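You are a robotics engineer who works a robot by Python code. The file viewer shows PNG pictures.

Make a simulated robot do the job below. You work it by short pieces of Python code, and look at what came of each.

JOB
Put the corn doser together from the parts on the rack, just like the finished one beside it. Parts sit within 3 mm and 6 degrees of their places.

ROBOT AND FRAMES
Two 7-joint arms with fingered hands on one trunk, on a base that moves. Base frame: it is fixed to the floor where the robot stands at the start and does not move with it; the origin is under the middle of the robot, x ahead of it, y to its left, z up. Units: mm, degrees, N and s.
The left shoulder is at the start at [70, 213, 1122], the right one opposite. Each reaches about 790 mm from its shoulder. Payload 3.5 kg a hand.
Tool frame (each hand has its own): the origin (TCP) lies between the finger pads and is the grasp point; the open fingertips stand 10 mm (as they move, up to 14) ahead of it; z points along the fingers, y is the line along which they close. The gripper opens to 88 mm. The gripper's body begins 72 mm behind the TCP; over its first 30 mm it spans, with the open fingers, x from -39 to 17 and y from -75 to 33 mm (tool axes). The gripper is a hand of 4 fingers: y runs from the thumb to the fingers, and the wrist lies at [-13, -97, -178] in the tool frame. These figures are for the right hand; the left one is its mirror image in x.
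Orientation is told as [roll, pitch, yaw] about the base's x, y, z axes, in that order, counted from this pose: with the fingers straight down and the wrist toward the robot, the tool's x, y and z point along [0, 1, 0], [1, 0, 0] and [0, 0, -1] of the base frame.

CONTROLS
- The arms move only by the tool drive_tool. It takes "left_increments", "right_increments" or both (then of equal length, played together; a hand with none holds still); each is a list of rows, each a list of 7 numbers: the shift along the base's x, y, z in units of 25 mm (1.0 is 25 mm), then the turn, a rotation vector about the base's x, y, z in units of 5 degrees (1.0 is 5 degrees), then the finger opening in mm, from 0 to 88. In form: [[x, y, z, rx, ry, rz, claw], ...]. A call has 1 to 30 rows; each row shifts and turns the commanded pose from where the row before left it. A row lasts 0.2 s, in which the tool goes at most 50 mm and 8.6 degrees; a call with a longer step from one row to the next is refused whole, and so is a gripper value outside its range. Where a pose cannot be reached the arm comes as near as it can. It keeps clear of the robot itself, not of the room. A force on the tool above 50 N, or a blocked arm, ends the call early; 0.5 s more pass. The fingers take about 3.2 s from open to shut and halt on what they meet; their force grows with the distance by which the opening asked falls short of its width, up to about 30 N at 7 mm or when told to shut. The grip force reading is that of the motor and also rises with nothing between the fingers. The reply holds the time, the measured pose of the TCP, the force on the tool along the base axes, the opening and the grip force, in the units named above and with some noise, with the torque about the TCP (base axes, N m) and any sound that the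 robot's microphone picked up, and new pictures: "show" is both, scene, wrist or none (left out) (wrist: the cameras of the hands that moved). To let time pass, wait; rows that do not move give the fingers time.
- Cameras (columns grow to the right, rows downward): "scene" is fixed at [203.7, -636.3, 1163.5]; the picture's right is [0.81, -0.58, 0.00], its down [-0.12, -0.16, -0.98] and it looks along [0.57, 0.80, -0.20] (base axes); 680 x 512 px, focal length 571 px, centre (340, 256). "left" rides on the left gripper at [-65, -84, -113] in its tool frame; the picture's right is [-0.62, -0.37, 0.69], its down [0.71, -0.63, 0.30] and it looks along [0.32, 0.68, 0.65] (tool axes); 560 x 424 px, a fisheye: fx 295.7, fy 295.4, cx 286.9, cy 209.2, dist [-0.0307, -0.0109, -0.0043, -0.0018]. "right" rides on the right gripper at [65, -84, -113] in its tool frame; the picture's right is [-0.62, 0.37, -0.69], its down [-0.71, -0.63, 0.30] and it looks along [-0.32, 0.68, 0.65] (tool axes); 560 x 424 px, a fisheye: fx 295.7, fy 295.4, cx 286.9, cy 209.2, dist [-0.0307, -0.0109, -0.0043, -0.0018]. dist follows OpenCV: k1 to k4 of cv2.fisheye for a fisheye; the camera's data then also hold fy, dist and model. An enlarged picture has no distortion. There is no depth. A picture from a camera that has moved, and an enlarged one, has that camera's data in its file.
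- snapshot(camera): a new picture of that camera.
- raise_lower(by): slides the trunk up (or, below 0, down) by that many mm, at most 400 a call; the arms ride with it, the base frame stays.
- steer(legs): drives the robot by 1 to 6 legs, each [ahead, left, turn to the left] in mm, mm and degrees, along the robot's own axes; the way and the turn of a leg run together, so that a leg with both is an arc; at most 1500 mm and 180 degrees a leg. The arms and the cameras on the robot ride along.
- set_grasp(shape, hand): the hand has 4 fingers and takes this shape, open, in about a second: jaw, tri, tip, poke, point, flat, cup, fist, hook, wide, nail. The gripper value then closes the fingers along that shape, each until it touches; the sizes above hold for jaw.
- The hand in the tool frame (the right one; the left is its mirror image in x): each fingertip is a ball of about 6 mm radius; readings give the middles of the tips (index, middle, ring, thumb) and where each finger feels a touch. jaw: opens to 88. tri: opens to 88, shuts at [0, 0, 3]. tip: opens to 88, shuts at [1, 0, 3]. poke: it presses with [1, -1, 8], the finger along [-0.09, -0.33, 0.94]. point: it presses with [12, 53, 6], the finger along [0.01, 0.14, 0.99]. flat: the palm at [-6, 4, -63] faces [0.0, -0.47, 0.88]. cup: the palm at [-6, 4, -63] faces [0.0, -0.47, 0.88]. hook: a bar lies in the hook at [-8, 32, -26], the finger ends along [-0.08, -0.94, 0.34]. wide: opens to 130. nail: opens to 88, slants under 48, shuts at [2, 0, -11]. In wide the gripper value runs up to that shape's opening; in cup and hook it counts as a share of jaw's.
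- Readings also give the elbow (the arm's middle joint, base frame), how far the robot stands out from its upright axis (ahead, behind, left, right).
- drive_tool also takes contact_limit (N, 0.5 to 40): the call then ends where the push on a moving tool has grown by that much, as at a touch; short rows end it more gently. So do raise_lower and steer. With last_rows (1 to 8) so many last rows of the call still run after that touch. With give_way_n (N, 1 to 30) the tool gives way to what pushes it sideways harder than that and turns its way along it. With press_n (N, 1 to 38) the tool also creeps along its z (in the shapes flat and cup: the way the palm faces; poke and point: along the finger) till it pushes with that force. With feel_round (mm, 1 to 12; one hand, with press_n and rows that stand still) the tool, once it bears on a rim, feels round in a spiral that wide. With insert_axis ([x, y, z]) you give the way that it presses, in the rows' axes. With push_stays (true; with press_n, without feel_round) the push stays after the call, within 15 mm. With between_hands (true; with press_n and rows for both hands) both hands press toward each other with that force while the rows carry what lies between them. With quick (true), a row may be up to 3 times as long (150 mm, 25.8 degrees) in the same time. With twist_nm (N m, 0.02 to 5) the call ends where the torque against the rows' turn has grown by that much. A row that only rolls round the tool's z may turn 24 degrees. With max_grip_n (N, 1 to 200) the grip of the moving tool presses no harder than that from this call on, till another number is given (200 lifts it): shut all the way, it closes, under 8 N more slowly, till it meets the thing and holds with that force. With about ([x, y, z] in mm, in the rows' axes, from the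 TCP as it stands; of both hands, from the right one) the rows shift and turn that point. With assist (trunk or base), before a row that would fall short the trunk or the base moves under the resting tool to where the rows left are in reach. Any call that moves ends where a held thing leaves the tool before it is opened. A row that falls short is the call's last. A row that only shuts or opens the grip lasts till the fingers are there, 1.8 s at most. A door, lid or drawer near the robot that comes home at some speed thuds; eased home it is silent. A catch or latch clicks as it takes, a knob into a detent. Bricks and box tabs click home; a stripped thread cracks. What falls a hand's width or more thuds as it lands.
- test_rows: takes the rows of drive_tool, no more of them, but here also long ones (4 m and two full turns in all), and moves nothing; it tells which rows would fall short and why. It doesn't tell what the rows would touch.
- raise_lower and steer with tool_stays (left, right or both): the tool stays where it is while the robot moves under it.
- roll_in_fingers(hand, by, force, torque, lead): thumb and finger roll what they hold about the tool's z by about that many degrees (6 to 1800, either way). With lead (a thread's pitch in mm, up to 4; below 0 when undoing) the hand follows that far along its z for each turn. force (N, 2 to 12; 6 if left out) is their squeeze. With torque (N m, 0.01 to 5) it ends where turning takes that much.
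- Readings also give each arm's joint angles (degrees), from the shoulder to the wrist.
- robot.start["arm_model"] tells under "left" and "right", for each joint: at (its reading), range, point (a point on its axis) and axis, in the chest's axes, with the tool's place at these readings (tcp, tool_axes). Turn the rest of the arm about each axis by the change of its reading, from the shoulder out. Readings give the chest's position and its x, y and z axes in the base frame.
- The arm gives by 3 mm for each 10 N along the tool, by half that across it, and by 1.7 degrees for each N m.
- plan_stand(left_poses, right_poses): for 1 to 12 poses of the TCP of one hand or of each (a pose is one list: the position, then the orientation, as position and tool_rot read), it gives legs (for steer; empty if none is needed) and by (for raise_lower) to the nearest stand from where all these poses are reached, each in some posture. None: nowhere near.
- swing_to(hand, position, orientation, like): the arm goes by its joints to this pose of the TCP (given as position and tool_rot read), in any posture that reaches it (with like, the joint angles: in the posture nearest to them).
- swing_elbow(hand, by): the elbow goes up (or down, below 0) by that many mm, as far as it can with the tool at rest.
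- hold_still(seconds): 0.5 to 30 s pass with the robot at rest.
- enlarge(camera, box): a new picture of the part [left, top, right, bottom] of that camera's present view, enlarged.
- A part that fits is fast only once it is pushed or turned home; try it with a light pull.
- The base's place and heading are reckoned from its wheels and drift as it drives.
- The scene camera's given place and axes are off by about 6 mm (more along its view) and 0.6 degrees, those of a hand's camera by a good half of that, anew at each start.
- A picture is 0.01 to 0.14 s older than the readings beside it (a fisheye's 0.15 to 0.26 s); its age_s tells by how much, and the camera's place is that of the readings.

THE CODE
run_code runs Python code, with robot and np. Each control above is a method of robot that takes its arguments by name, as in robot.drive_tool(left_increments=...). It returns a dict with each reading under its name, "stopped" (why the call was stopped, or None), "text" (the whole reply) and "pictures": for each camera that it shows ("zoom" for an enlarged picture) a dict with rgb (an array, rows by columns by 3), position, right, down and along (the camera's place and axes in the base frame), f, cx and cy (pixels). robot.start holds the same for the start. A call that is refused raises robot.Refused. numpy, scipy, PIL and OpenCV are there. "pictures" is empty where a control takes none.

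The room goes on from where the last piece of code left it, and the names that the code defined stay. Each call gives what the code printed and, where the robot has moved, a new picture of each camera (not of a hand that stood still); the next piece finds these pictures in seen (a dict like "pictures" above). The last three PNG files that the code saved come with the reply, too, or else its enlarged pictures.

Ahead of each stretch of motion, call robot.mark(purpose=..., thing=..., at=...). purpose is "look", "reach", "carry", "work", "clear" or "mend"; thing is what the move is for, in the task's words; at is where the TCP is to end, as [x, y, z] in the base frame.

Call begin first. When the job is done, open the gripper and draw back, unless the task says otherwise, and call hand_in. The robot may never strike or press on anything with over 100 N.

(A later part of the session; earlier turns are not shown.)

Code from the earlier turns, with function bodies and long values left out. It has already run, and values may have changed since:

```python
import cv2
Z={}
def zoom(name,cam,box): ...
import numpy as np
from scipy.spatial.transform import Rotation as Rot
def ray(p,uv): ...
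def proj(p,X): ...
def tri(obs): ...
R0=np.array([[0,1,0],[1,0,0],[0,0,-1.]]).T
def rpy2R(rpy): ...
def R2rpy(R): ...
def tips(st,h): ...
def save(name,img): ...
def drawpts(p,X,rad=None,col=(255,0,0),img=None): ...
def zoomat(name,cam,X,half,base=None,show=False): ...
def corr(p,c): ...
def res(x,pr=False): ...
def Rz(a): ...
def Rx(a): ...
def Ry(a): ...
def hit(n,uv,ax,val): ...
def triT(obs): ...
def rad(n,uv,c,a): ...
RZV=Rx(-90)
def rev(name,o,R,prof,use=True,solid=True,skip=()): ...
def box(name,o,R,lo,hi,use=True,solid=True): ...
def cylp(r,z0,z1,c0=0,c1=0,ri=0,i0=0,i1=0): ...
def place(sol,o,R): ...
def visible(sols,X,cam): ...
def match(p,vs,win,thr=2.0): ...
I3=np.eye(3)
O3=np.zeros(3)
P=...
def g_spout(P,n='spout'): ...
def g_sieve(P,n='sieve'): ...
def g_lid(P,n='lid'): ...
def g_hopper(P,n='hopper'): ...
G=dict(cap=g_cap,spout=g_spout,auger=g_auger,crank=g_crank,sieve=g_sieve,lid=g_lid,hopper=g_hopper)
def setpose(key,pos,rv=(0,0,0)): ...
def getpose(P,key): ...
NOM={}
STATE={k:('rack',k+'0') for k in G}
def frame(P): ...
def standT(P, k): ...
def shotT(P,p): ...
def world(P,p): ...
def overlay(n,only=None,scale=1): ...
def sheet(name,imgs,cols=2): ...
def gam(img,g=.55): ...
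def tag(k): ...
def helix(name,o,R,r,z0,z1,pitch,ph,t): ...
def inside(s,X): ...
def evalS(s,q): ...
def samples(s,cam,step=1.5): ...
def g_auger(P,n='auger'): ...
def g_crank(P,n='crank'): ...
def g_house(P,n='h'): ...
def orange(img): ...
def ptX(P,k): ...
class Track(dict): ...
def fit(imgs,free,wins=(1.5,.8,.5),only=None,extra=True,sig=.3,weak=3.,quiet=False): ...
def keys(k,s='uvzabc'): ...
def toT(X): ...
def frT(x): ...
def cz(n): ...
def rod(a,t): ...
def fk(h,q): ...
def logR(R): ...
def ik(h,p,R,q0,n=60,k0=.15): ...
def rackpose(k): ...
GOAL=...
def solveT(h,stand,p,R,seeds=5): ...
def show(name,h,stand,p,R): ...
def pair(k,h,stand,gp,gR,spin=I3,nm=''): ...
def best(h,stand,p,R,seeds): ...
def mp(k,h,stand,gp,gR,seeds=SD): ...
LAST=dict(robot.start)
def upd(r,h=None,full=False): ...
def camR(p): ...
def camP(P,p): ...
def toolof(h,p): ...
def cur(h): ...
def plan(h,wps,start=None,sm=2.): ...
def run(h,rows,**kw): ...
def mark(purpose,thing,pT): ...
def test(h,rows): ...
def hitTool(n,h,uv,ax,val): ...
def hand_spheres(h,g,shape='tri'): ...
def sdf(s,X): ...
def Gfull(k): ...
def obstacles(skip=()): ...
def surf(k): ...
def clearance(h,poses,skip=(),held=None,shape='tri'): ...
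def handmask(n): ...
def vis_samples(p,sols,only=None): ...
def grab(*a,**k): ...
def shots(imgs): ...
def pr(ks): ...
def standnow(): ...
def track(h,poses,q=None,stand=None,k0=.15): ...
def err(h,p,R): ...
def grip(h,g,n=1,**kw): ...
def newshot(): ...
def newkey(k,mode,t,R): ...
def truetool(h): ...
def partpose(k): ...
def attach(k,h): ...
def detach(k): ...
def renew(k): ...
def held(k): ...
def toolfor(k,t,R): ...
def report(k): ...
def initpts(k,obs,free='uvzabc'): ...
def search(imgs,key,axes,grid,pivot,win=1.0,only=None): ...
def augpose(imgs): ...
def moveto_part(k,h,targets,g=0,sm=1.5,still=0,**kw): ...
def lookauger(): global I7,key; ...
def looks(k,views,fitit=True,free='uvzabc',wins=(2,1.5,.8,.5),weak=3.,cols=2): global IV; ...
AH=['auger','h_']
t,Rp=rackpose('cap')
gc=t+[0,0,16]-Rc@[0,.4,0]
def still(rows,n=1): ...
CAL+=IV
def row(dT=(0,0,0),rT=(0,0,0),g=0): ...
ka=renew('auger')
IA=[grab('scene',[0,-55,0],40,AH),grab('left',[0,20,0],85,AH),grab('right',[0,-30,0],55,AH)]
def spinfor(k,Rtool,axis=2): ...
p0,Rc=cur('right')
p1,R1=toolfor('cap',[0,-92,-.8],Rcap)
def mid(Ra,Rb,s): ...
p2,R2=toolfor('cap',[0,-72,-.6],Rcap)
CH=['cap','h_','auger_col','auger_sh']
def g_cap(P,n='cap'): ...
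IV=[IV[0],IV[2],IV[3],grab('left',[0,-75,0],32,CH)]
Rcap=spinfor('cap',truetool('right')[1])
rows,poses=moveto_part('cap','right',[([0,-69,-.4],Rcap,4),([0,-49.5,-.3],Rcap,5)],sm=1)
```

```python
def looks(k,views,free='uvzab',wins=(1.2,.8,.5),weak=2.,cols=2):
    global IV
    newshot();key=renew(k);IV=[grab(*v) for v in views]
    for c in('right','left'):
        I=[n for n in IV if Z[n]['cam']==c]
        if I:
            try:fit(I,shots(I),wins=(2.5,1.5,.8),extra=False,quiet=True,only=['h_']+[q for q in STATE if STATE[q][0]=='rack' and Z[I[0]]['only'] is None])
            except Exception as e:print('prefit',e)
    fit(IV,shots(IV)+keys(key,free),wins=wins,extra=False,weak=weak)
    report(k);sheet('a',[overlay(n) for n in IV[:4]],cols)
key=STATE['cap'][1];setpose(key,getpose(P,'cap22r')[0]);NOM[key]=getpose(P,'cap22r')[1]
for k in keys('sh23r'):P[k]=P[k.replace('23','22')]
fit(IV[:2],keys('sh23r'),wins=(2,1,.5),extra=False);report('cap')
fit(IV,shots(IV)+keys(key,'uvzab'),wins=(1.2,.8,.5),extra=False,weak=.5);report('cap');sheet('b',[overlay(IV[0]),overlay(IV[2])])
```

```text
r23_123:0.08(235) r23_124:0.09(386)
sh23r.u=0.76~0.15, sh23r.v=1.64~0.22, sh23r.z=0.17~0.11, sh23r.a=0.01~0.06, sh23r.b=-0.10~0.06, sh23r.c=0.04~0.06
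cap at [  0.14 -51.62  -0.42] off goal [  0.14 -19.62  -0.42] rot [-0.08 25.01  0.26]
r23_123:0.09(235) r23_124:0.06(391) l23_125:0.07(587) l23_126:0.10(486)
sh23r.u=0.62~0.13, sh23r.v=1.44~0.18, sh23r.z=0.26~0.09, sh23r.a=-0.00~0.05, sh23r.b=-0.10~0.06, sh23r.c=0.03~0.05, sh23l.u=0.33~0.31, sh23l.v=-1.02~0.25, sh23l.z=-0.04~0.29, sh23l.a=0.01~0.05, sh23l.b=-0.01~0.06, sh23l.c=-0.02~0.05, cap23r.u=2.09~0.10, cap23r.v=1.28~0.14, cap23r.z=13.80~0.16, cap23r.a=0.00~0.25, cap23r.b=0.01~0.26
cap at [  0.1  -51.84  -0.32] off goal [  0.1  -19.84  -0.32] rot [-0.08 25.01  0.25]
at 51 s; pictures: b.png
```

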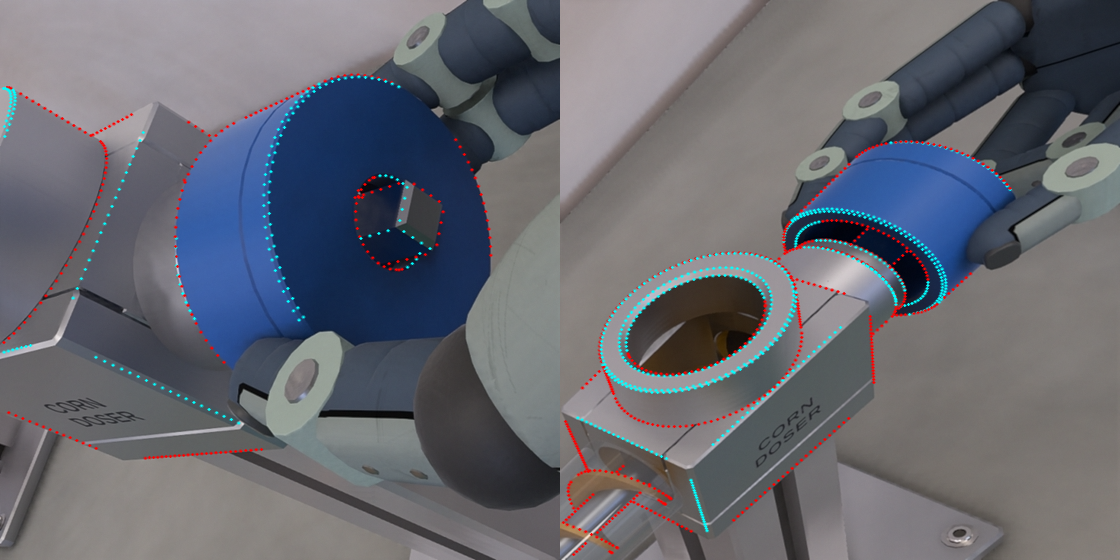

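```python
mark('work','blue bearing cap',toolfor('cap',[0,-32,0],Rcap)[0])
run('right',[row([0,2.5,.25])]+[row([0,2.5,0])]*7+[row()]*2,contact_limit=14)
VC=[('right',[0,-45,0],42,CH),('right',[0,10,10],55,['h_']),('left',[0,-30,0],50,CH),('left',[0,50,0],55,['h_'])]
looks('cap',VC);print(held('cap')[1])
```

```text
clock: 53.1
right_position: [894.3, -85.2, 947.8]
right_tool_rot: [89.8, 15.1, -9.9]
right_wrist_force: [-2.2, -3.9, 1.1]
right_mean force: [-1.88, -3.83, 0.42]
right_moment: [0.01, 0.01, 0.02]
right_gripper_width: 36.6
right_grip_force: 19.8
right_shape: tri
right_fingertips: [[7.4, 27.1, 3.0], [-7.5, 26.7, 2.8], [-20.8, -2.7, -54.9], [1.3, -24.9, 2.1]]
right_touch: [[7.9, 24.0, 3.8], [-6.2, 23.2, 2.7], -, [0.9, -21.5, 2.3]]
right_joint angles: [77.2, 27.9, 49.1, 62.3, -39.9, -12.9, 19.2]
right_elbow: [550.8, -313.2, 1130.0]
right joints allow a turn about the tool's z of: [80.0, -30.0]
chest position: [287.6, 69.5, 1207.2]
r24_127:0.09(262) r24_128:0.10(392) l24_129:0.07(480) l24_130:0.10(486)
sh24r.u=-0.06~0.12, sh24r.v=0.63~0.17, sh24r.z=0.15~0.09, sh24r.a=-0.00~0.05, sh24r.b=-0.10~0.06, sh24r.c=-0.02~0.06, sh24l.u=0.52~0.33, sh24l.v=0.01~0.27, sh24l.z=-0.48~0.30, sh24l.a=0.04~0.05, sh24l.b=-0.03~0.06, sh24l.c=-0.01~0.05, cap24r.u=2.24~0.12, cap24r.v=1.17~0.18, cap24r.z=13.34~0.21, cap24r.a=-0.18~0.51, cap24r.b=-0.28~0.46
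cap at [  0.39 -32.88  -0.32] off goal [ 0.39 -0.88 -0.32] rot [-0.32 24.97  0.05]
[ 2.24  1.17 13.34]
at 53 s; pictures: scene, right, a.png
```

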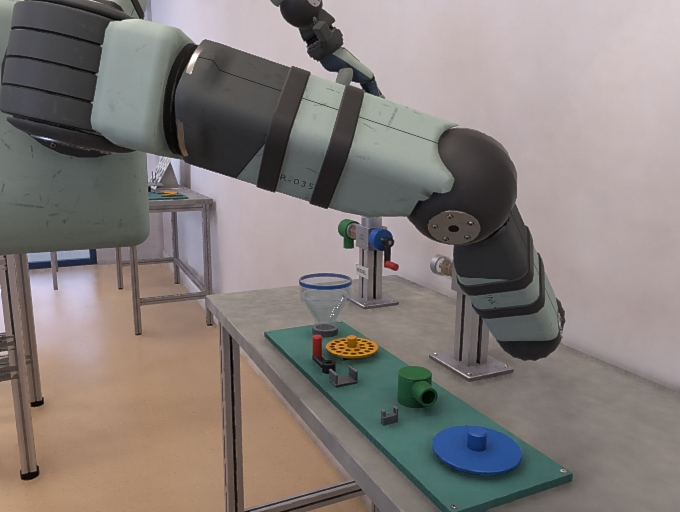

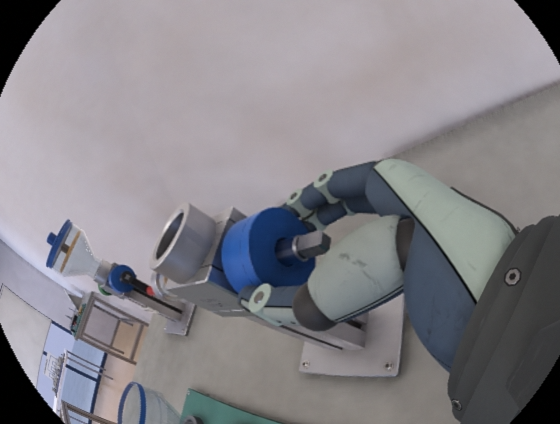

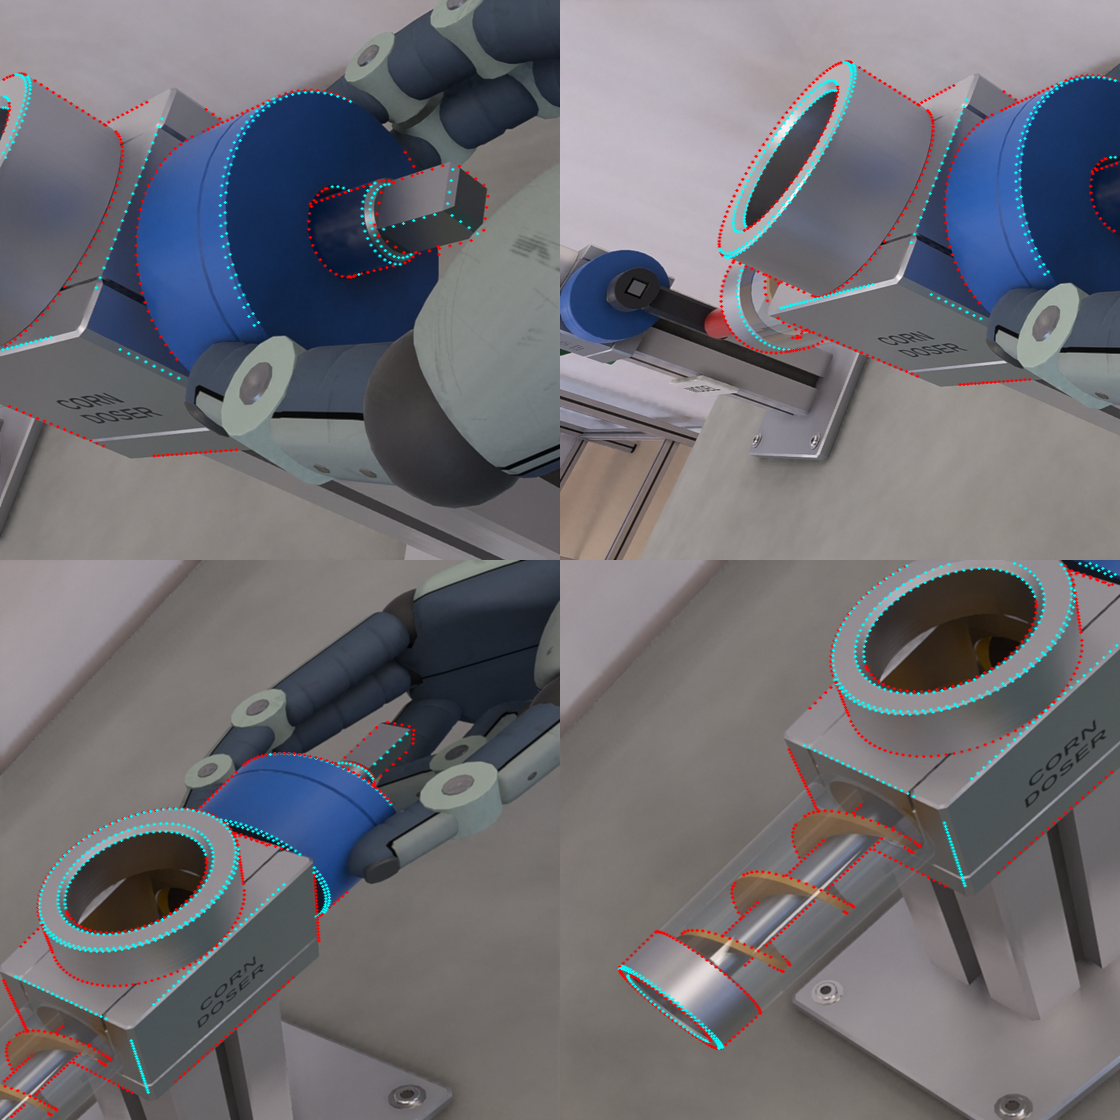

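```python
run('right',[row([-.15,1.2,0])]*4+[row()]*2,contact_limit=12)
looks('cap',VC);print(held('cap')[1])
```

```text
clock: 54.5
right_position: [895.2, -84.1, 948.4]
right_tool_rot: [89.8, 15.0, -10.0]
right_wrist_force: [-2.4, -7.0, 1.6]
right_mean force: [-2.02, -7.19, 1.67]
right_moment: [0.03, 0.02, 0.04]
right_gripper_width: 36.8
right_grip_force: 20.2
right_shape: tri
right_fingertips: [[7.7, 26.9, 2.9], [-5.7, 26.3, 3.5], [-20.8, -2.7, -54.9], [0.0, -26.0, 1.4]]
right_touch: [[5.5, 24.6, 3.1], [-5.5, 23.1, 2.6], -, [0.5, -22.2, 2.4]]
right_joint angles: [77.3, 27.7, 49.1, 62.5, -39.8, -12.3, 19.1]
right_elbow: [551.1, -315.2, 1131.2]
right joints allow a turn about the tool's z of: [80.0, -30.0]
chest position: [287.2, 68.4, 1207.2]
heard: snap
r25_131:0.09(257) r25_132:0.09(378) l25_133:0.08(464) l25_134:0.08(488)
sh25l.u=0.14~0.33, sh25l.v=0.11~0.27, sh25l.z=1.45~0.30, sh25l.a=0.02~0.06, sh25l.b=-0.06~0.06, sh25l.c=-0.06~0.05, sh25r.u=0.17~0.12, sh25r.v=0.81~0.17, sh25r.z=-0.05~0.09, sh25r.a=-0.01~0.05, sh25r.b=-0.08~0.06, sh25r.c=-0.05~0.06, cap25r.u=2.16~0.12, cap25r.v=0.93~0.17, cap25r.z=12.93~0.21, cap25r.a=-0.09~0.51, cap25r.b=-0.06~0.50
cap at [  0.07 -31.95   0.13] off goal [0.07 0.05 0.13] rot [-0.21 24.89 -0.36]
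[ 2.16  0.93 12.93]
at 55 s; pictures: scene, a.png
```

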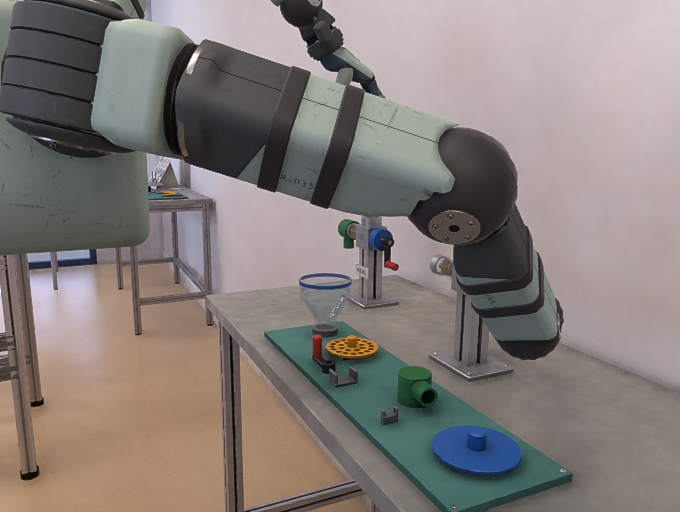

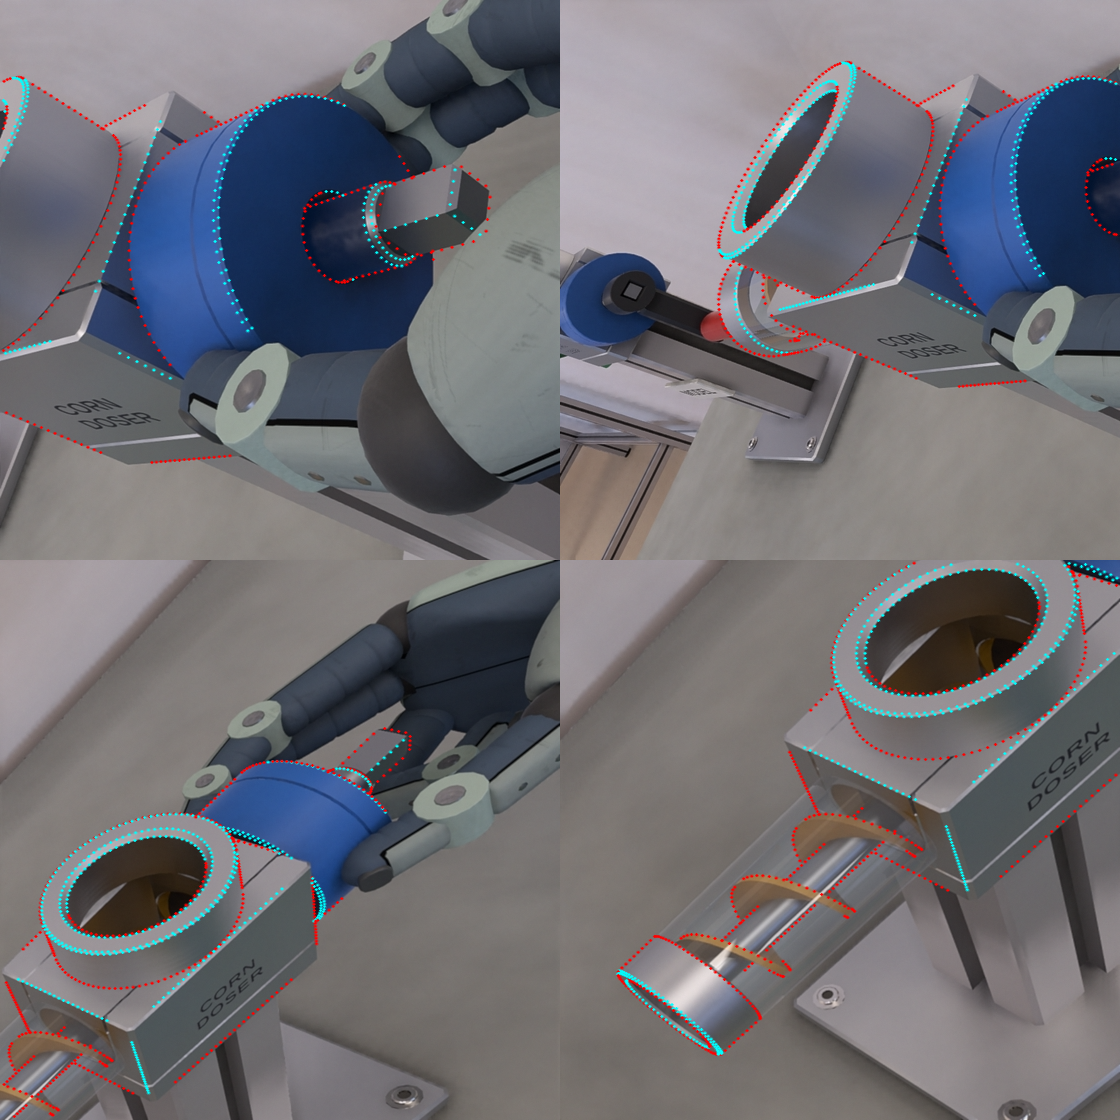

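```python
run('right',[row([0,-2.5,0])]*3+[row()]*2)
looks('cap',VC);print(held('cap')[1])
```

```text
clock: 55.6
right_position: [895.0, -84.4, 948.0]
right_tool_rot: [89.6, 15.2, -9.9]
right_wrist_force: [1.8, 1.2, 0.3]
right_mean force: [1.79, 0.7, 0.29]
right_moment: [0.03, 0.06, 0.03]
right_gripper_width: 36.8
right_grip_force: 19.7
right_shape: tri
right_fingertips: [[7.7, 26.9, 2.9], [-5.7, 26.3, 3.5], [-20.8, -2.7, -54.9], [0.5, -25.1, 1.8]]
right_touch: [[6.1, 23.7, 2.6], [-4.6, 23.4, 2.2], -, [0.4, -21.9, 2.5]]
right_joint angles: [77.4, 28.2, 49.0, 62.7, -40.0, -12.9, 19.2]
right_elbow: [551.2, -315.3, 1128.7]
right joints allow a turn about the tool's z of: [80.0, -30.0]
chest position: [289.1, 70.9, 1207.4]
r26_135:0.10(267) r26_136:0.09(380) l26_137:0.07(474) l26_138:0.11(484)
sh26r.u=0.78~0.12, sh26r.v=0.77~0.18, sh26r.z=0.86~0.09, sh26r.a=-0.02~0.05, sh26r.b=-0.09~0.06, sh26r.c=-0.07~0.06, sh26l.u=0.04~0.33, sh26l.v=-0.00~0.27, sh26l.z=-0.66~0.30, sh26l.a=0.03~0.05, sh26l.b=0.01~0.06, sh26l.c=0.01~0.05, cap26r.u=2.09~0.12, cap26r.v=1.15~0.18, cap26r.z=13.54~0.21, cap26r.a=-0.41~0.51, cap26r.b=0.09~0.49
cap at [  0.08 -31.99   0.12] off goal [0.08 0.01 0.12] rot [-0.24 25.1  -0.41]
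[ 2.09  1.15 13.54]
at 56 s; pictures: scene, a.png
```

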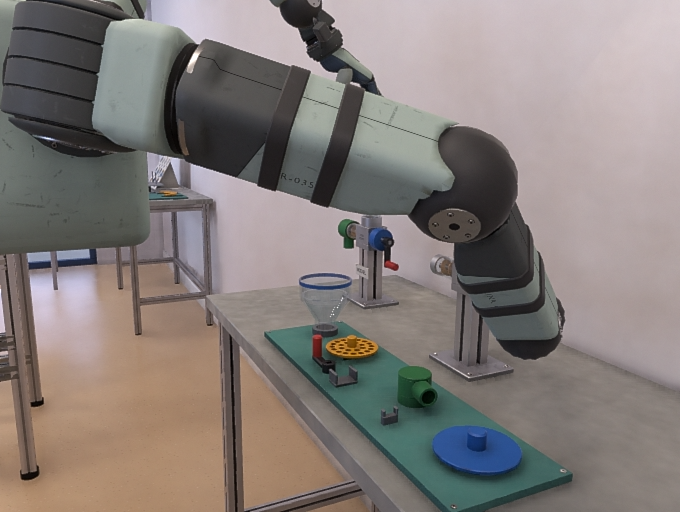

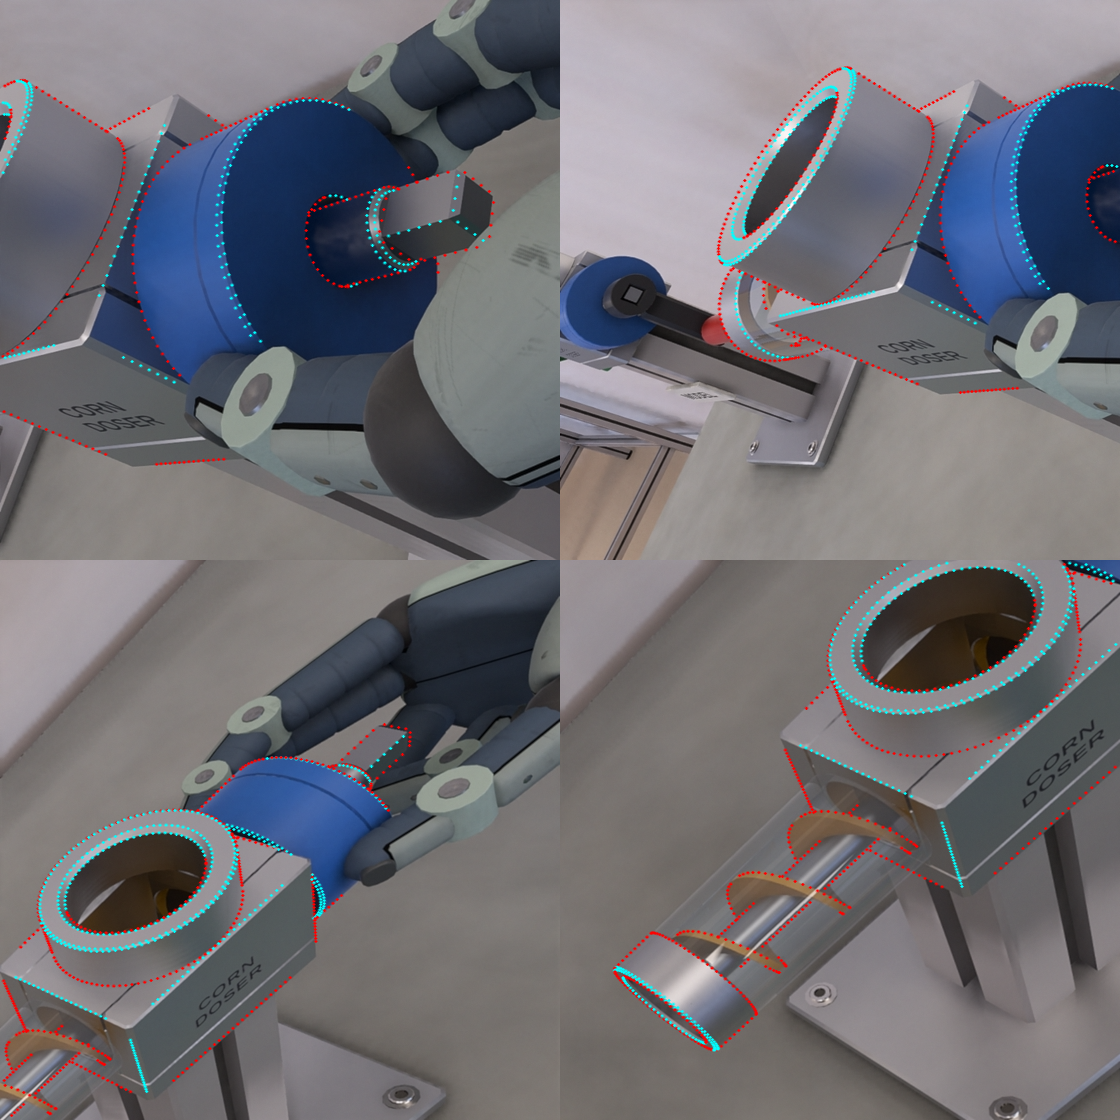

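```python
run('right',[row([.5,-2.7,0])]+[row()]*2)
looks('cap',VC);print(held('cap')[1])
import os;os.remove('a.png')
```

```text
clock: 56.5
right_position: [894.7, -84.7, 948.1]
right_tool_rot: [89.6, 15.3, -9.7]
right_wrist_force: [1.8, 4.0, -0.1]
right_mean force: [2.78, 4.26, -0.2]
right_moment: [0.02, 0.02, -0.05]
right_gripper_width: 36.7
right_grip_force: 19.8
right_shape: tri
right_fingertips: [[7.7, 26.9, 2.9], [-6.9, 25.9, 2.2], [-20.8, -2.7, -54.9], [0.5, -25.1, 1.8]]
right_touch: [[5.5, 23.9, 2.8], [-4.2, 23.7, 3.3], -, [0.5, -22.1, 1.6]]
right_joint angles: [77.5, 28.3, 48.9, 62.7, -40.1, -13.0, 19.3]
right_elbow: [550.9, -315.2, 1128.8]
right joints allow a turn about the tool's z of: [80.0, -30.0]
chest position: [288.2, 71.8, 1205.6]
r27_139:0.10(262) r27_140:0.09(383) l27_141:0.08(465) l27_142:0.10(493)
sh27r.u=0.82~0.13, sh27r.v=0.70~0.18, sh27r.z=0.76~0.09, sh27r.a=-0.03~0.05, sh27r.b=-0.08~0.06, sh27r.c=-0.08~0.06, sh27l.u=-0.19~0.33, sh27l.v=0.12~0.27, sh27l.z=0.67~0.30, sh27l.a=-0.00~0.06, sh27l.b=-0.01~0.06, sh27l.c=-0.00~0.05, cap27r.u=2.09~0.12, cap27r.v=1.35~0.18, cap27r.z=14.02~0.21, cap27r.a=0.00~0.50, cap27r.b=0.06~0.48
cap at [  0.03 -31.95   0.11] off goal [0.03 0.05 0.11] rot [-0.21 25.13 -0.37]
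[ 2.09  1.35 14.02]
at 57 s; pictures: scene, 312_zoom.png, 313_zoom.png, 314_zoom.png
```

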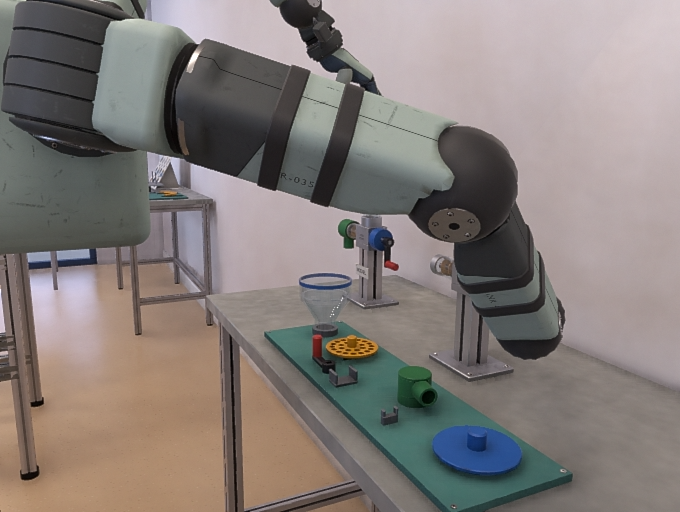

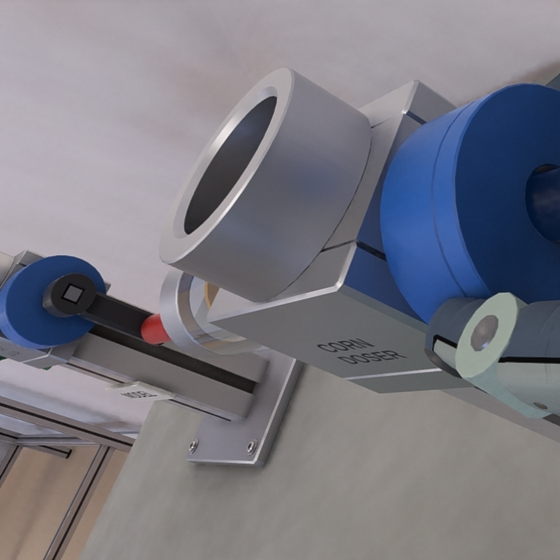

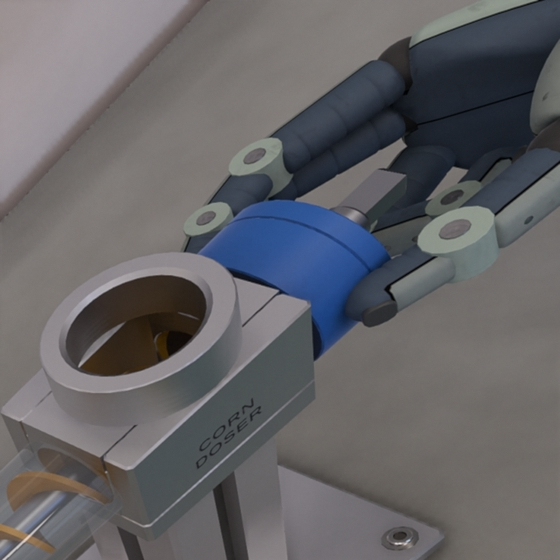

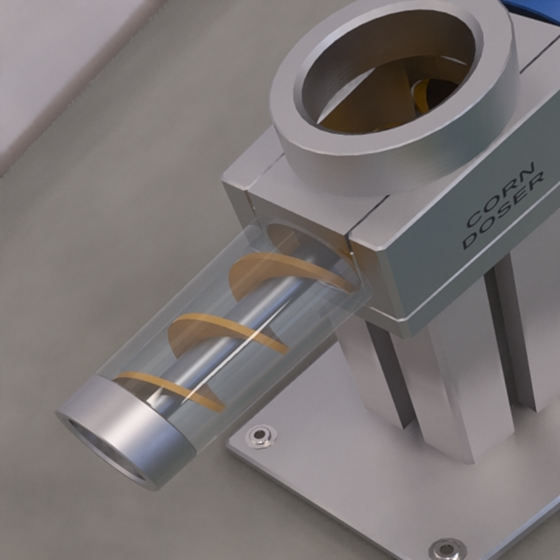

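```python
detach('cap');CAL+=IV[:2]
p,R=cur('right');tk,Rk=rackpose('crank')
def arc(Ra,Rb,long=False):
    rv=logR(Rb@Ra.T);a=np.linalg.norm(rv)
    if long:rv=rv*(a-2*np.pi)/a
    return lambda s:Rot.from_rotvec(s*rv).as_matrix()@Ra
def coarse(h,poses,k=3):
    ps=poses[::k]+([poses[-1]] if (len(poses)-1)%k else []);Rf=frame(P)[1]
    return np.array([np.r_[Rf@(b[0]-a[0])/25,Rf@np.degrees(logR(b[1]@a[1].T))/5,min(b[2],88)] for a,b in zip(ps[:-1],ps[1:])])
def test(h,rows):
    r=robot.test_rows(**{h+'_increments':np.array(rows).tolist()});print(len(rows),'rows:',r['text'].split('\n')[0]);return r
for yaw,tl in((180,-20),(172,-15),(172,-20),(165,-15),(165,-20),(160,-15)):
  for long in(False,True):
    Rg=Rk@Rz(yaw)@R0@Ry(tl);gk=tk+[0,0,10]-Rg@[0,1,3];f=arc(R,Rg,long)
    rows,poses=plan('right',[(p+[0,-55,0],R,58,20),(p+[-120,-60,30],f(.35),45,30),(gk+[0,-40,100],f(.8),35,30),(gk-Rg[:,2]*40,Rg,32,30),(gk,Rg,32,12)],start=(p,R,58))
    print(yaw,tl,long,end=' ');track('right',poses[::2]+poses[-1:]);test('right',coarse('right',poses,2))
```

```text
180 -20 False margins [44, 43, 44, 55, 39, 28, 21, 20, 22, 27, 27, 19, 18, 18, 17, 17, 16] end [ 82.  -6.  65.  53.  67. -49. 147.]
16 rows: every row is in reach
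180 -20 True margins [44, 43, 40, 31, 27, 31, 29, 21, 16, 14, 16, 21, 30, 23, 13, 5, 5, 4, 4] end [  95.  -18.    6.   62.  -46.  -55. -132.]
17 rows: right hand would fall short: row 8, 9, 10, 11, 12, 13, 14, 15, 16, 17 (row 8: the arm would meet the robot's body; short by 31.0 mm and 16.0 degrees; another posture of the arm reaches the last pose; with assist the robot looks for a place from which the rows are in reach)
172 -15 False margins [44, 43, 44, 54, 40, 28, 20, 18, 20, 25, 21, 12, 9, 9, 11, 13, 13, 13] end [ 80.  -5.  72.  54.  71. -42. 155.]
16 rows: every row is in reach
172 -15 True margins [44, 43, 40, 32, 28, 29, 33, 25, 21, 20, 24, 31, 26, 17, 7, 5, 5, 5] end [  98.  -17.   10.   67.  -37.  -52. -130.]
17 rows: right hand would fall short: row 8, 9, 10, 11, 12, 13, 14, 15, 16, 17 (row 8: the arm would meet the robot's body; short by 26.0 mm and 12.0 degrees; another posture of the arm reaches the last pose; with assist the robot looks for a place from which the rows are in reach)
172 -20 False margins [44, 43, 44, 54, 41, 29, 21, 19, 20, 24, 24, 16, 12, 11, 13, 15, 15, 15] end [ 78.   0.  76.  59.  69. -38. 153.]
16 rows: every row is in reach
172 -20 True margins [44, 43, 40, 32, 27, 28, 31, 27, 23, 23, 26, 29, 27, 19, 10, 7, 7, 7] end [  98.  -16.    9.   69.  -40.  -49. -133.]
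17 rows: right hand would fall short: row 8, 9, 10, 11, 12, 13, 14, 15, 16, 17 (row 8: the arm would meet the robot's body; short by 25.0 mm and 12.0 degrees; another posture of the arm reaches the last pose; with assist the robot looks for a place from which the rows are in reach)
165 -15 False margins [44, 43, 44, 54, 40, 27, 19, 17, 19, 24, 16, 7, 3, 3, 4, 8, 10, 11] end [ 76.   1.  81.  59.  72. -33. 161.]
16 rows: every row is in reach
165 -15 True margins [44, 43, 40, 33, 28, 27, 29, 32, 29, 29, 30, 28, 26, 17, 9, 7, 7, 8] end [ 100.  -15.   13.   72.  -32.  -47. -130.]
17 rows: every row is in reach
165 -20 False margins [44, 43, 44, 54, 41, 29, 20, 18, 19, 23, 20, 10, 6, 5, 6, 10, 12, 12] end [ 74.   5.  84.  64.  69. -30. 159.]
16 rows: every row is in reach
165 -20 True margins [44, 43, 40, 33, 28, 27, 28, 30, 32, 31, 28, 27, 28, 20, 12, 9, 9, 9] end [ 100.  -13.   12.   75.  -35.  -44. -133.]
17 rows: every row is in reach
160 -15 False margins [44, 43, 40, 33, 28, 27, 28, 30, 30, 29, 28, 29, 23, 15, 9, 9, 9, 10] end [ 100.  -13.   16.   76.  -28.  -44. -129.]
16 rows: every row is in reach
160 -15 True margins [44, 43, 44, 53, 41, 29, 20, 17, 18, 21, 16, 6, 0, 0, 0, 2, 5, 6] end [ 73.   4.  86.  63.  72. -27. 165.]
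17 rows: every row is in reach
at 57 s; pictures: scene
```

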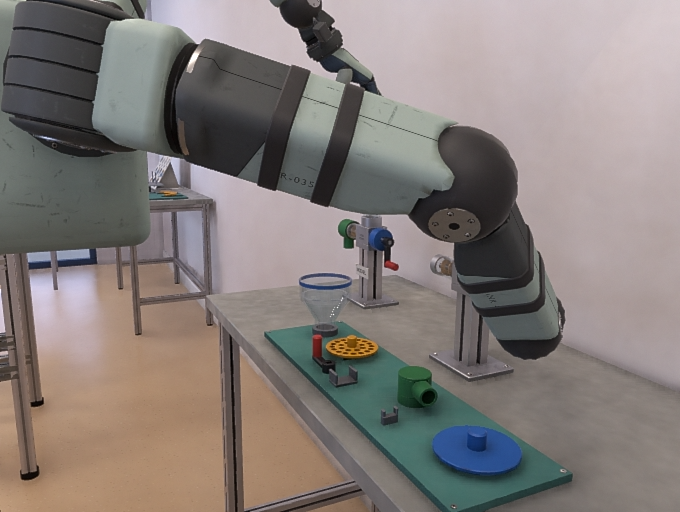

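```python
def armclear(h,poses,q=None):
    out=track(h,poses,q);su,sv,hd,sz=standnow();ob=obstacles();res=[]
    for q,e,mg,el in out:
        Pt=fk(h,q)[3]@Rz(hd).T+[su,sv,sz];X=np.vstack([np.linspace(Pt[i],Pt[i+1],6) for i in(2,3,4)]);d=min((sdf(s,X).min()-55,s['name']) for s in ob);res.append(f'{d[0]:.0f}:{d[1]}')
    print('arm',' '.join(res));return out
yaw,tl=181,-16
Rg=Rk@Rz(yaw)@R0@Ry(tl);gk=tk+[0,0,10]-Rg@[0,1,3];f=arc(R,Rg)
rows,poses=plan('right',[(p+[0,-55,0],R,58,20),(p+[-120,-70,30],f(.3),45,30),(gk+[0,-60,110],f(.8),35,30),(gk-Rg[:,2]*50,Rg,32,30),(gk-Rg[:,2]*20,Rg,32,16)],start=(p,R,58))
clearance('right',poses);o=armclear('right',poses);test('right',coarse('right',poses,2));print(len(rows))
```

```text
4:cap 4:cap 6:cap 22:cap 22:auger_sq 18:auger_sq 22:auger_sq 33:auger_sq 49:auger_sq 68:auger_sq 87:auger_sq 95:spout 86:spout 79:spout 75:spout 72:spout 70:spout 70:spout 73:spout 74:spout 79:spout 86:spout 94:spout 96:crank_hub 82:crank_hub 68:crank_hub 54:crank_hub 40:crank_hub 26:crank_hub 16:crank_hub 13:crank_hub
margins [44, 44, 44, 43, 45, 49, 55, 45, 37, 30, 24, 20, 18, 17, 17, 18, 20, 22, 25, 27, 26, 22, 19, 17, 17, 17, 16, 15, 15, 15, 15] end [ 86.  -8.  62.  55.  68. -52. 150.]
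arm 78:lid_k 79:lid_k 80:lid_k 84:lid_k 89:lid_k 94:lid_k 105:lid_k 121:lid_k 140:lid_k 161:lid_k 183:lid_k 202:lid_k 216:lid_k 223:spout_tube 228:spout 232:spout 235:spout 237:h_sock 229:h_sock 220:h_sock 210:h_sock 200:h_sock 187:h_sock 169:h_sock 144:h_sock 119:h_sock 94:h_sock 74:h_sock 64:h_sock 61:h_sock 60:h_sock
15 rows: every row is in reach
30
at 57 s; pictures: scene
```

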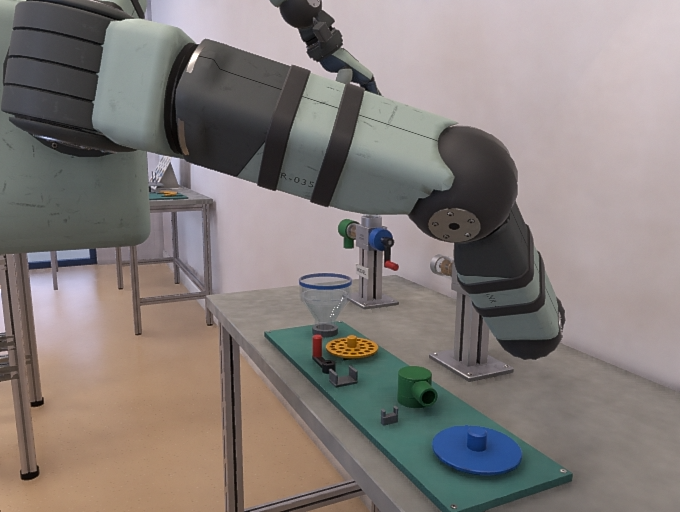

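```python
mark('clear','blue bearing cap',p+[0,-55,0]);grip('right',57)
p,R=cur('right');f=arc(R,Rg)
rows,poses=plan('right',[(p+[0,-52,0],R,57,22),(p+[-120,-67,30],f(.3),45,30,7.9),(gk+[0,-60,110],f(.8),35,30,7.9),(gk-Rg[:,2]*50,Rg,32,30,7.9),(gk-Rg[:,2]*18,Rg,32,16)])
test('right',rows)
mark('reach','crank',gk);run('right',still(rows,1))
def locate(h,views):
    global IV
    newshot();IV=[grab(*v) for v in views];fit(IV,shots(IV),wins=(2.5,1.5,.8,.5),extra=False);p,R=truetool(h);print('tool',p,'by readings',toT(LAST[h+'_position']));return p,R
p,R=locate('right',[('right',tk+[0,15,10],55),('right',[-165,105,-125],55),('right',[-165,215,-40],60)]);CAL+=IV
print(p-poses[-1][0],np.degrees(logR(R@Rg.T)))
sheet('a',[drawpts(cz(n),tips(LAST,'right'),6,(0,255,0),overlay(n)) for n in (IV[0],IV[1],grab('scene',gk+[0,0,10],50),grab('left',gk+[0,0,10],60))])
```

```text
clock: 58.9
right_position: [894.5, -84.9, 948.2]
right_tool_rot: [89.7, 15.1, -9.8]
right_wrist_force: [-0.1, -0.7, -0.6]
right_mean force: [0.1, 0.39, -0.02]
right_moment: [0.0, 0.02, 0.02]
right_gripper_width: 56.8
right_grip_force: 0.0
right_shape: tri
right_fingertips: [[7.5, 34.8, 3.5], [-7.4, 33.9, 3.7], [-20.9, -5.8, -46.9], [0.3, -36.6, 1.9]]
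right_joint angles: [77.5, 28.1, 48.9, 62.7, -40.0, -12.8, 19.2]
right_elbow: [552.6, -314.3, 1129.5]
right joints allow a turn about the tool's z of: [80.0, -30.0]
chest position: [287.8, 70.5, 1206.0]
28 rows: every row is in reach
clock: 64.9
right_position: [686.3, 41.2, 839.8]
right_tool_rot: [-15.9, -0.1, 169.3]
right_wrist_force: [-0.4, -1.0, 0.2]
right_moment: [0.01, -0.02, -0.01]
right_gripper_width: 32.2
right_grip_force: 0.0
right_shape: tri
right_fingertips: [[7.2, 21.8, 2.9], [-7.1, 22.2, 3.4], [-20.2, -6.6, -45.6], [0.7, -22.6, 3.0]]
right_joint angles: [89.1, -6.8, 55.9, 60.3, 57.0, -55.0, 157.9]
right_elbow: [608.4, -144.4, 1186.5]
right joints allow a turn about the tool's z of: [30.0, -40.0]
chest position: [288.0, 71.3, 1207.2]
r28_143:0.06(176) r28_144:0.06(203) r28_145:0.06(196)
sh28r.u=-0.56~0.08, sh28r.v=-0.59~0.13, sh28r.z=0.79~0.12, sh28r.a=-0.05~0.04, sh28r.b=0.12~0.05, sh28r.c=-0.05~0.06
tool [-231.21   39.8  -110.26] by readings [-229.66   39.47 -110.7 ]
[ 0.55 -4.81 -0.82] [-0.2   0.07  0.11]
at 65 s; pictures: scene, right, a.png
```

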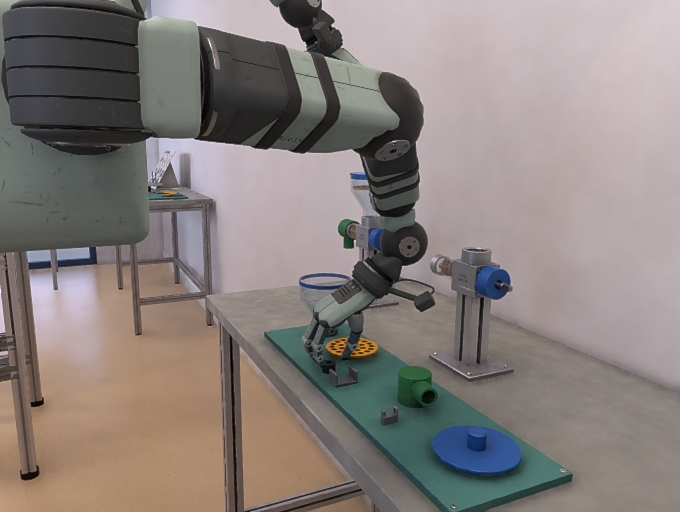

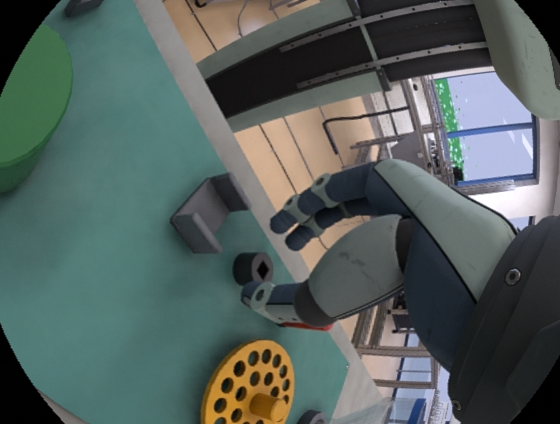

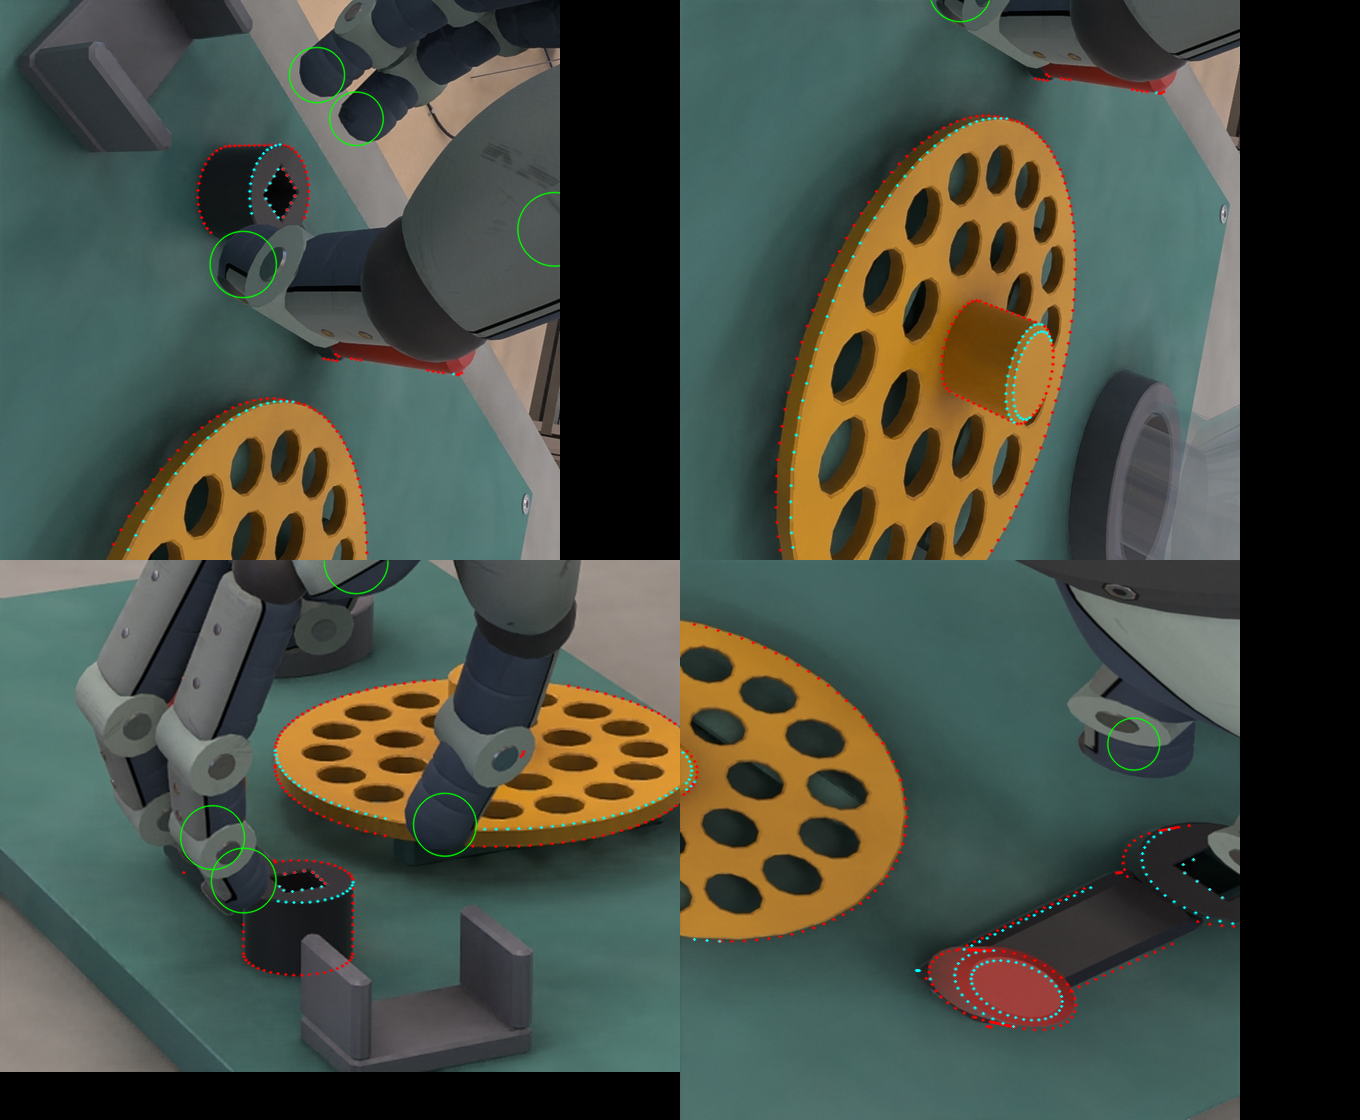

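```python
def g_auger(P,n='auger'):
    return [rev(n+'_col',O3,RZV,cylp(P['col_r'],0,P['col_t'],.6,.6)),rev(n+'_sh',O3,RZV,cylp(P['sh_r'],-P['sh_l'],0,.8,0),skip=(3,)),
      box(n+'_sq',O3,I3,[-P['sq'],-P['sq_l']+P['sq_c'],-P['sq']],[P['sq'],-P['sh_l'],P['sq']]),box(n+'_sqe',O3,I3,[-P['sq_e'],-P['sq_l'],-P['sq_e']],[P['sq_e'],-P['sq_l']+.01,P['sq_e']],solid=False,use=False),
      rev(n+'_core',O3,RZV,cylp(P['core'],P['col_t'],P['au_l'],0,2),skip=(1,),use=n[0]!='M')]+(
      [helix(n+'_fl',O3,RZV,P['fl_r'],14,134,P['pitch'],P['ph'],P['fl_t'])] if n[0]!='M' else [])
P['sq_c']=.5;P['sq_e']=3.2
ka=renew('auger');kc=renew('cap');n=grab('scene',[0,-62,0],32,['auger_s','cap','h_'])
fit([n],keys(ka,'uzb')+keys(kc,'uz'),wins=(1,.5),extra=False);report('auger');report('cap')
uv=proj(cz(n),frT([0,-76,0]))[0].astype(int);crop=lambda im,s=1:im[(uv[1]-70)*s:(uv[1]+70)*s,(uv[0]-85)*s:(uv[0]+85)*s]
sheet('b',[cv2.resize(crop(gam(Z[n]['rgb'],.8)),None,fx=4,fy=4,interpolation=cv2.INTER_CUBIC),crop(overlay(n,scale=4),4)])
gk=tk+[0,0,10]-Rg@[.5,1,3]
rows,poses=plan('right',[(gk+[0,-1,7],Rg,32,7),(gk,Rg,32,5)],start=(p,R,32),sm=1)
run('right',rows,contact_limit=4)
grip('right',0,2,max_grip_n=16)
newshot();newkey('crank','house',*rackpose('crank'))
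looks('crank',[('right',tk+[0,15,10],50),('scene',tk+[0,15,18],45,['crank']),('right',[-165,105,-125],55),('left',tk+[10,35,15],65)],free='uvzabc',wins=(2,1.2,.8,.5))
```

```text
s28_148:0.06(279)
auger28h.u=-0.44~0.19, auger28h.z=-0.53~0.09, auger28h.b=-0.21~1.62, cap28h.u=-0.05~0.07, cap28h.z=0.05~0.05
auger at [ -0.44 -47.83  -0.53] off goal [-0.44  0.17 -0.53] rot [-0.04 -0.62  0.09]
cap at [ -0.05 -31.95   0.05] off goal [-0.05  0.05  0.05] rot [-0.21 25.13 -0.37]
clock: 66.3
right_position: [685.0, 52.0, 822.7]
right_tool_rot: [-15.9, -0.1, 169.3]
right_wrist_force: [-0.4, -0.2, -0.1]
right_moment: [0.0, -0.04, 0.01]
right_gripper_width: 32.2
right_grip_force: 0.1
right_shape: tri
right_fingertips: [[7.2, 21.8, 2.9], [-7.1, 22.2, 3.4], [-20.2, -6.6, -45.6], [0.7, -22.6, 3.0]]
right_joint angles: [86.5, -9.9, 54.0, 55.9, 55.6, -55.7, 157.8]
right_elbow: [607.2, -132.2, 1172.9]
right joints allow a turn about the tool's z of: [40.0, -30.0]
chest position: [288.1, 71.5, 1207.2]
clock: 68.2
right_position: [685.0, 52.0, 822.7]
right_tool_rot: [-15.9, -0.1, 169.3]
right_wrist_force: [-0.6, 0.2, -0.2]
right_mean force: [0.03, -0.03, 0.07]
right_moment: [0.01, -0.01, 0.03]
right_gripper_width: 16.1
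right_grip_force: 12.6
right_shape: tri
right_fingertips: [[8.7, 12.7, 3.5], [-8.1, 11.8, 2.8], [-21.1, -6.6, -52.3], [0.1, -13.9, 1.2]]
right_touch: [[5.9, 9.8, 3.1], [-5.8, 8.6, 1.9], -, [0.3, -9.6, 3.2]]
right_joint angles: [86.5, -9.8, 54.0, 55.9, 55.6, -55.6, 157.8]
right_elbow: [607.2, -132.2, 1172.9]
right joints allow a turn about the tool's z of: [40.0, -30.0]
chest position: [288.1, 71.5, 1207.2]
r30_149:0.09(134) s30_150:0.11(80) r30_151:0.06(180) l30_152:0.07(337)
sh30r.u=-0.09~0.08, sh30r.v=-1.04~0.22, sh30r.z=-1.21~0.17, sh30r.a=-0.04~0.07, sh30r.b=0.04~0.07, sh30r.c=-0.03~0.07, sh30l.u=-0.22~0.44, sh30l.v=0.16~0.45, sh30l.z=0.35~0.53, sh30l.a=-0.01~0.07, sh30l.b=0.03~0.07, sh30l.c=-0.05~0.07, crank30h.u=-232.94~0.11, crank30h.v=50.58~0.16, crank30h.z=-139.27~0.10, crank30h.a=0.68~0.26, crank30h.b=-1.17~0.26, crank30h.c=0.68~0.19
crank at [-232.94   50.58 -139.27] off goal [-232.94  119.08 -139.27] rot [   2.5   128.01 -126.46]
at 68 s; pictures: scene, right, b.png, a.png
```

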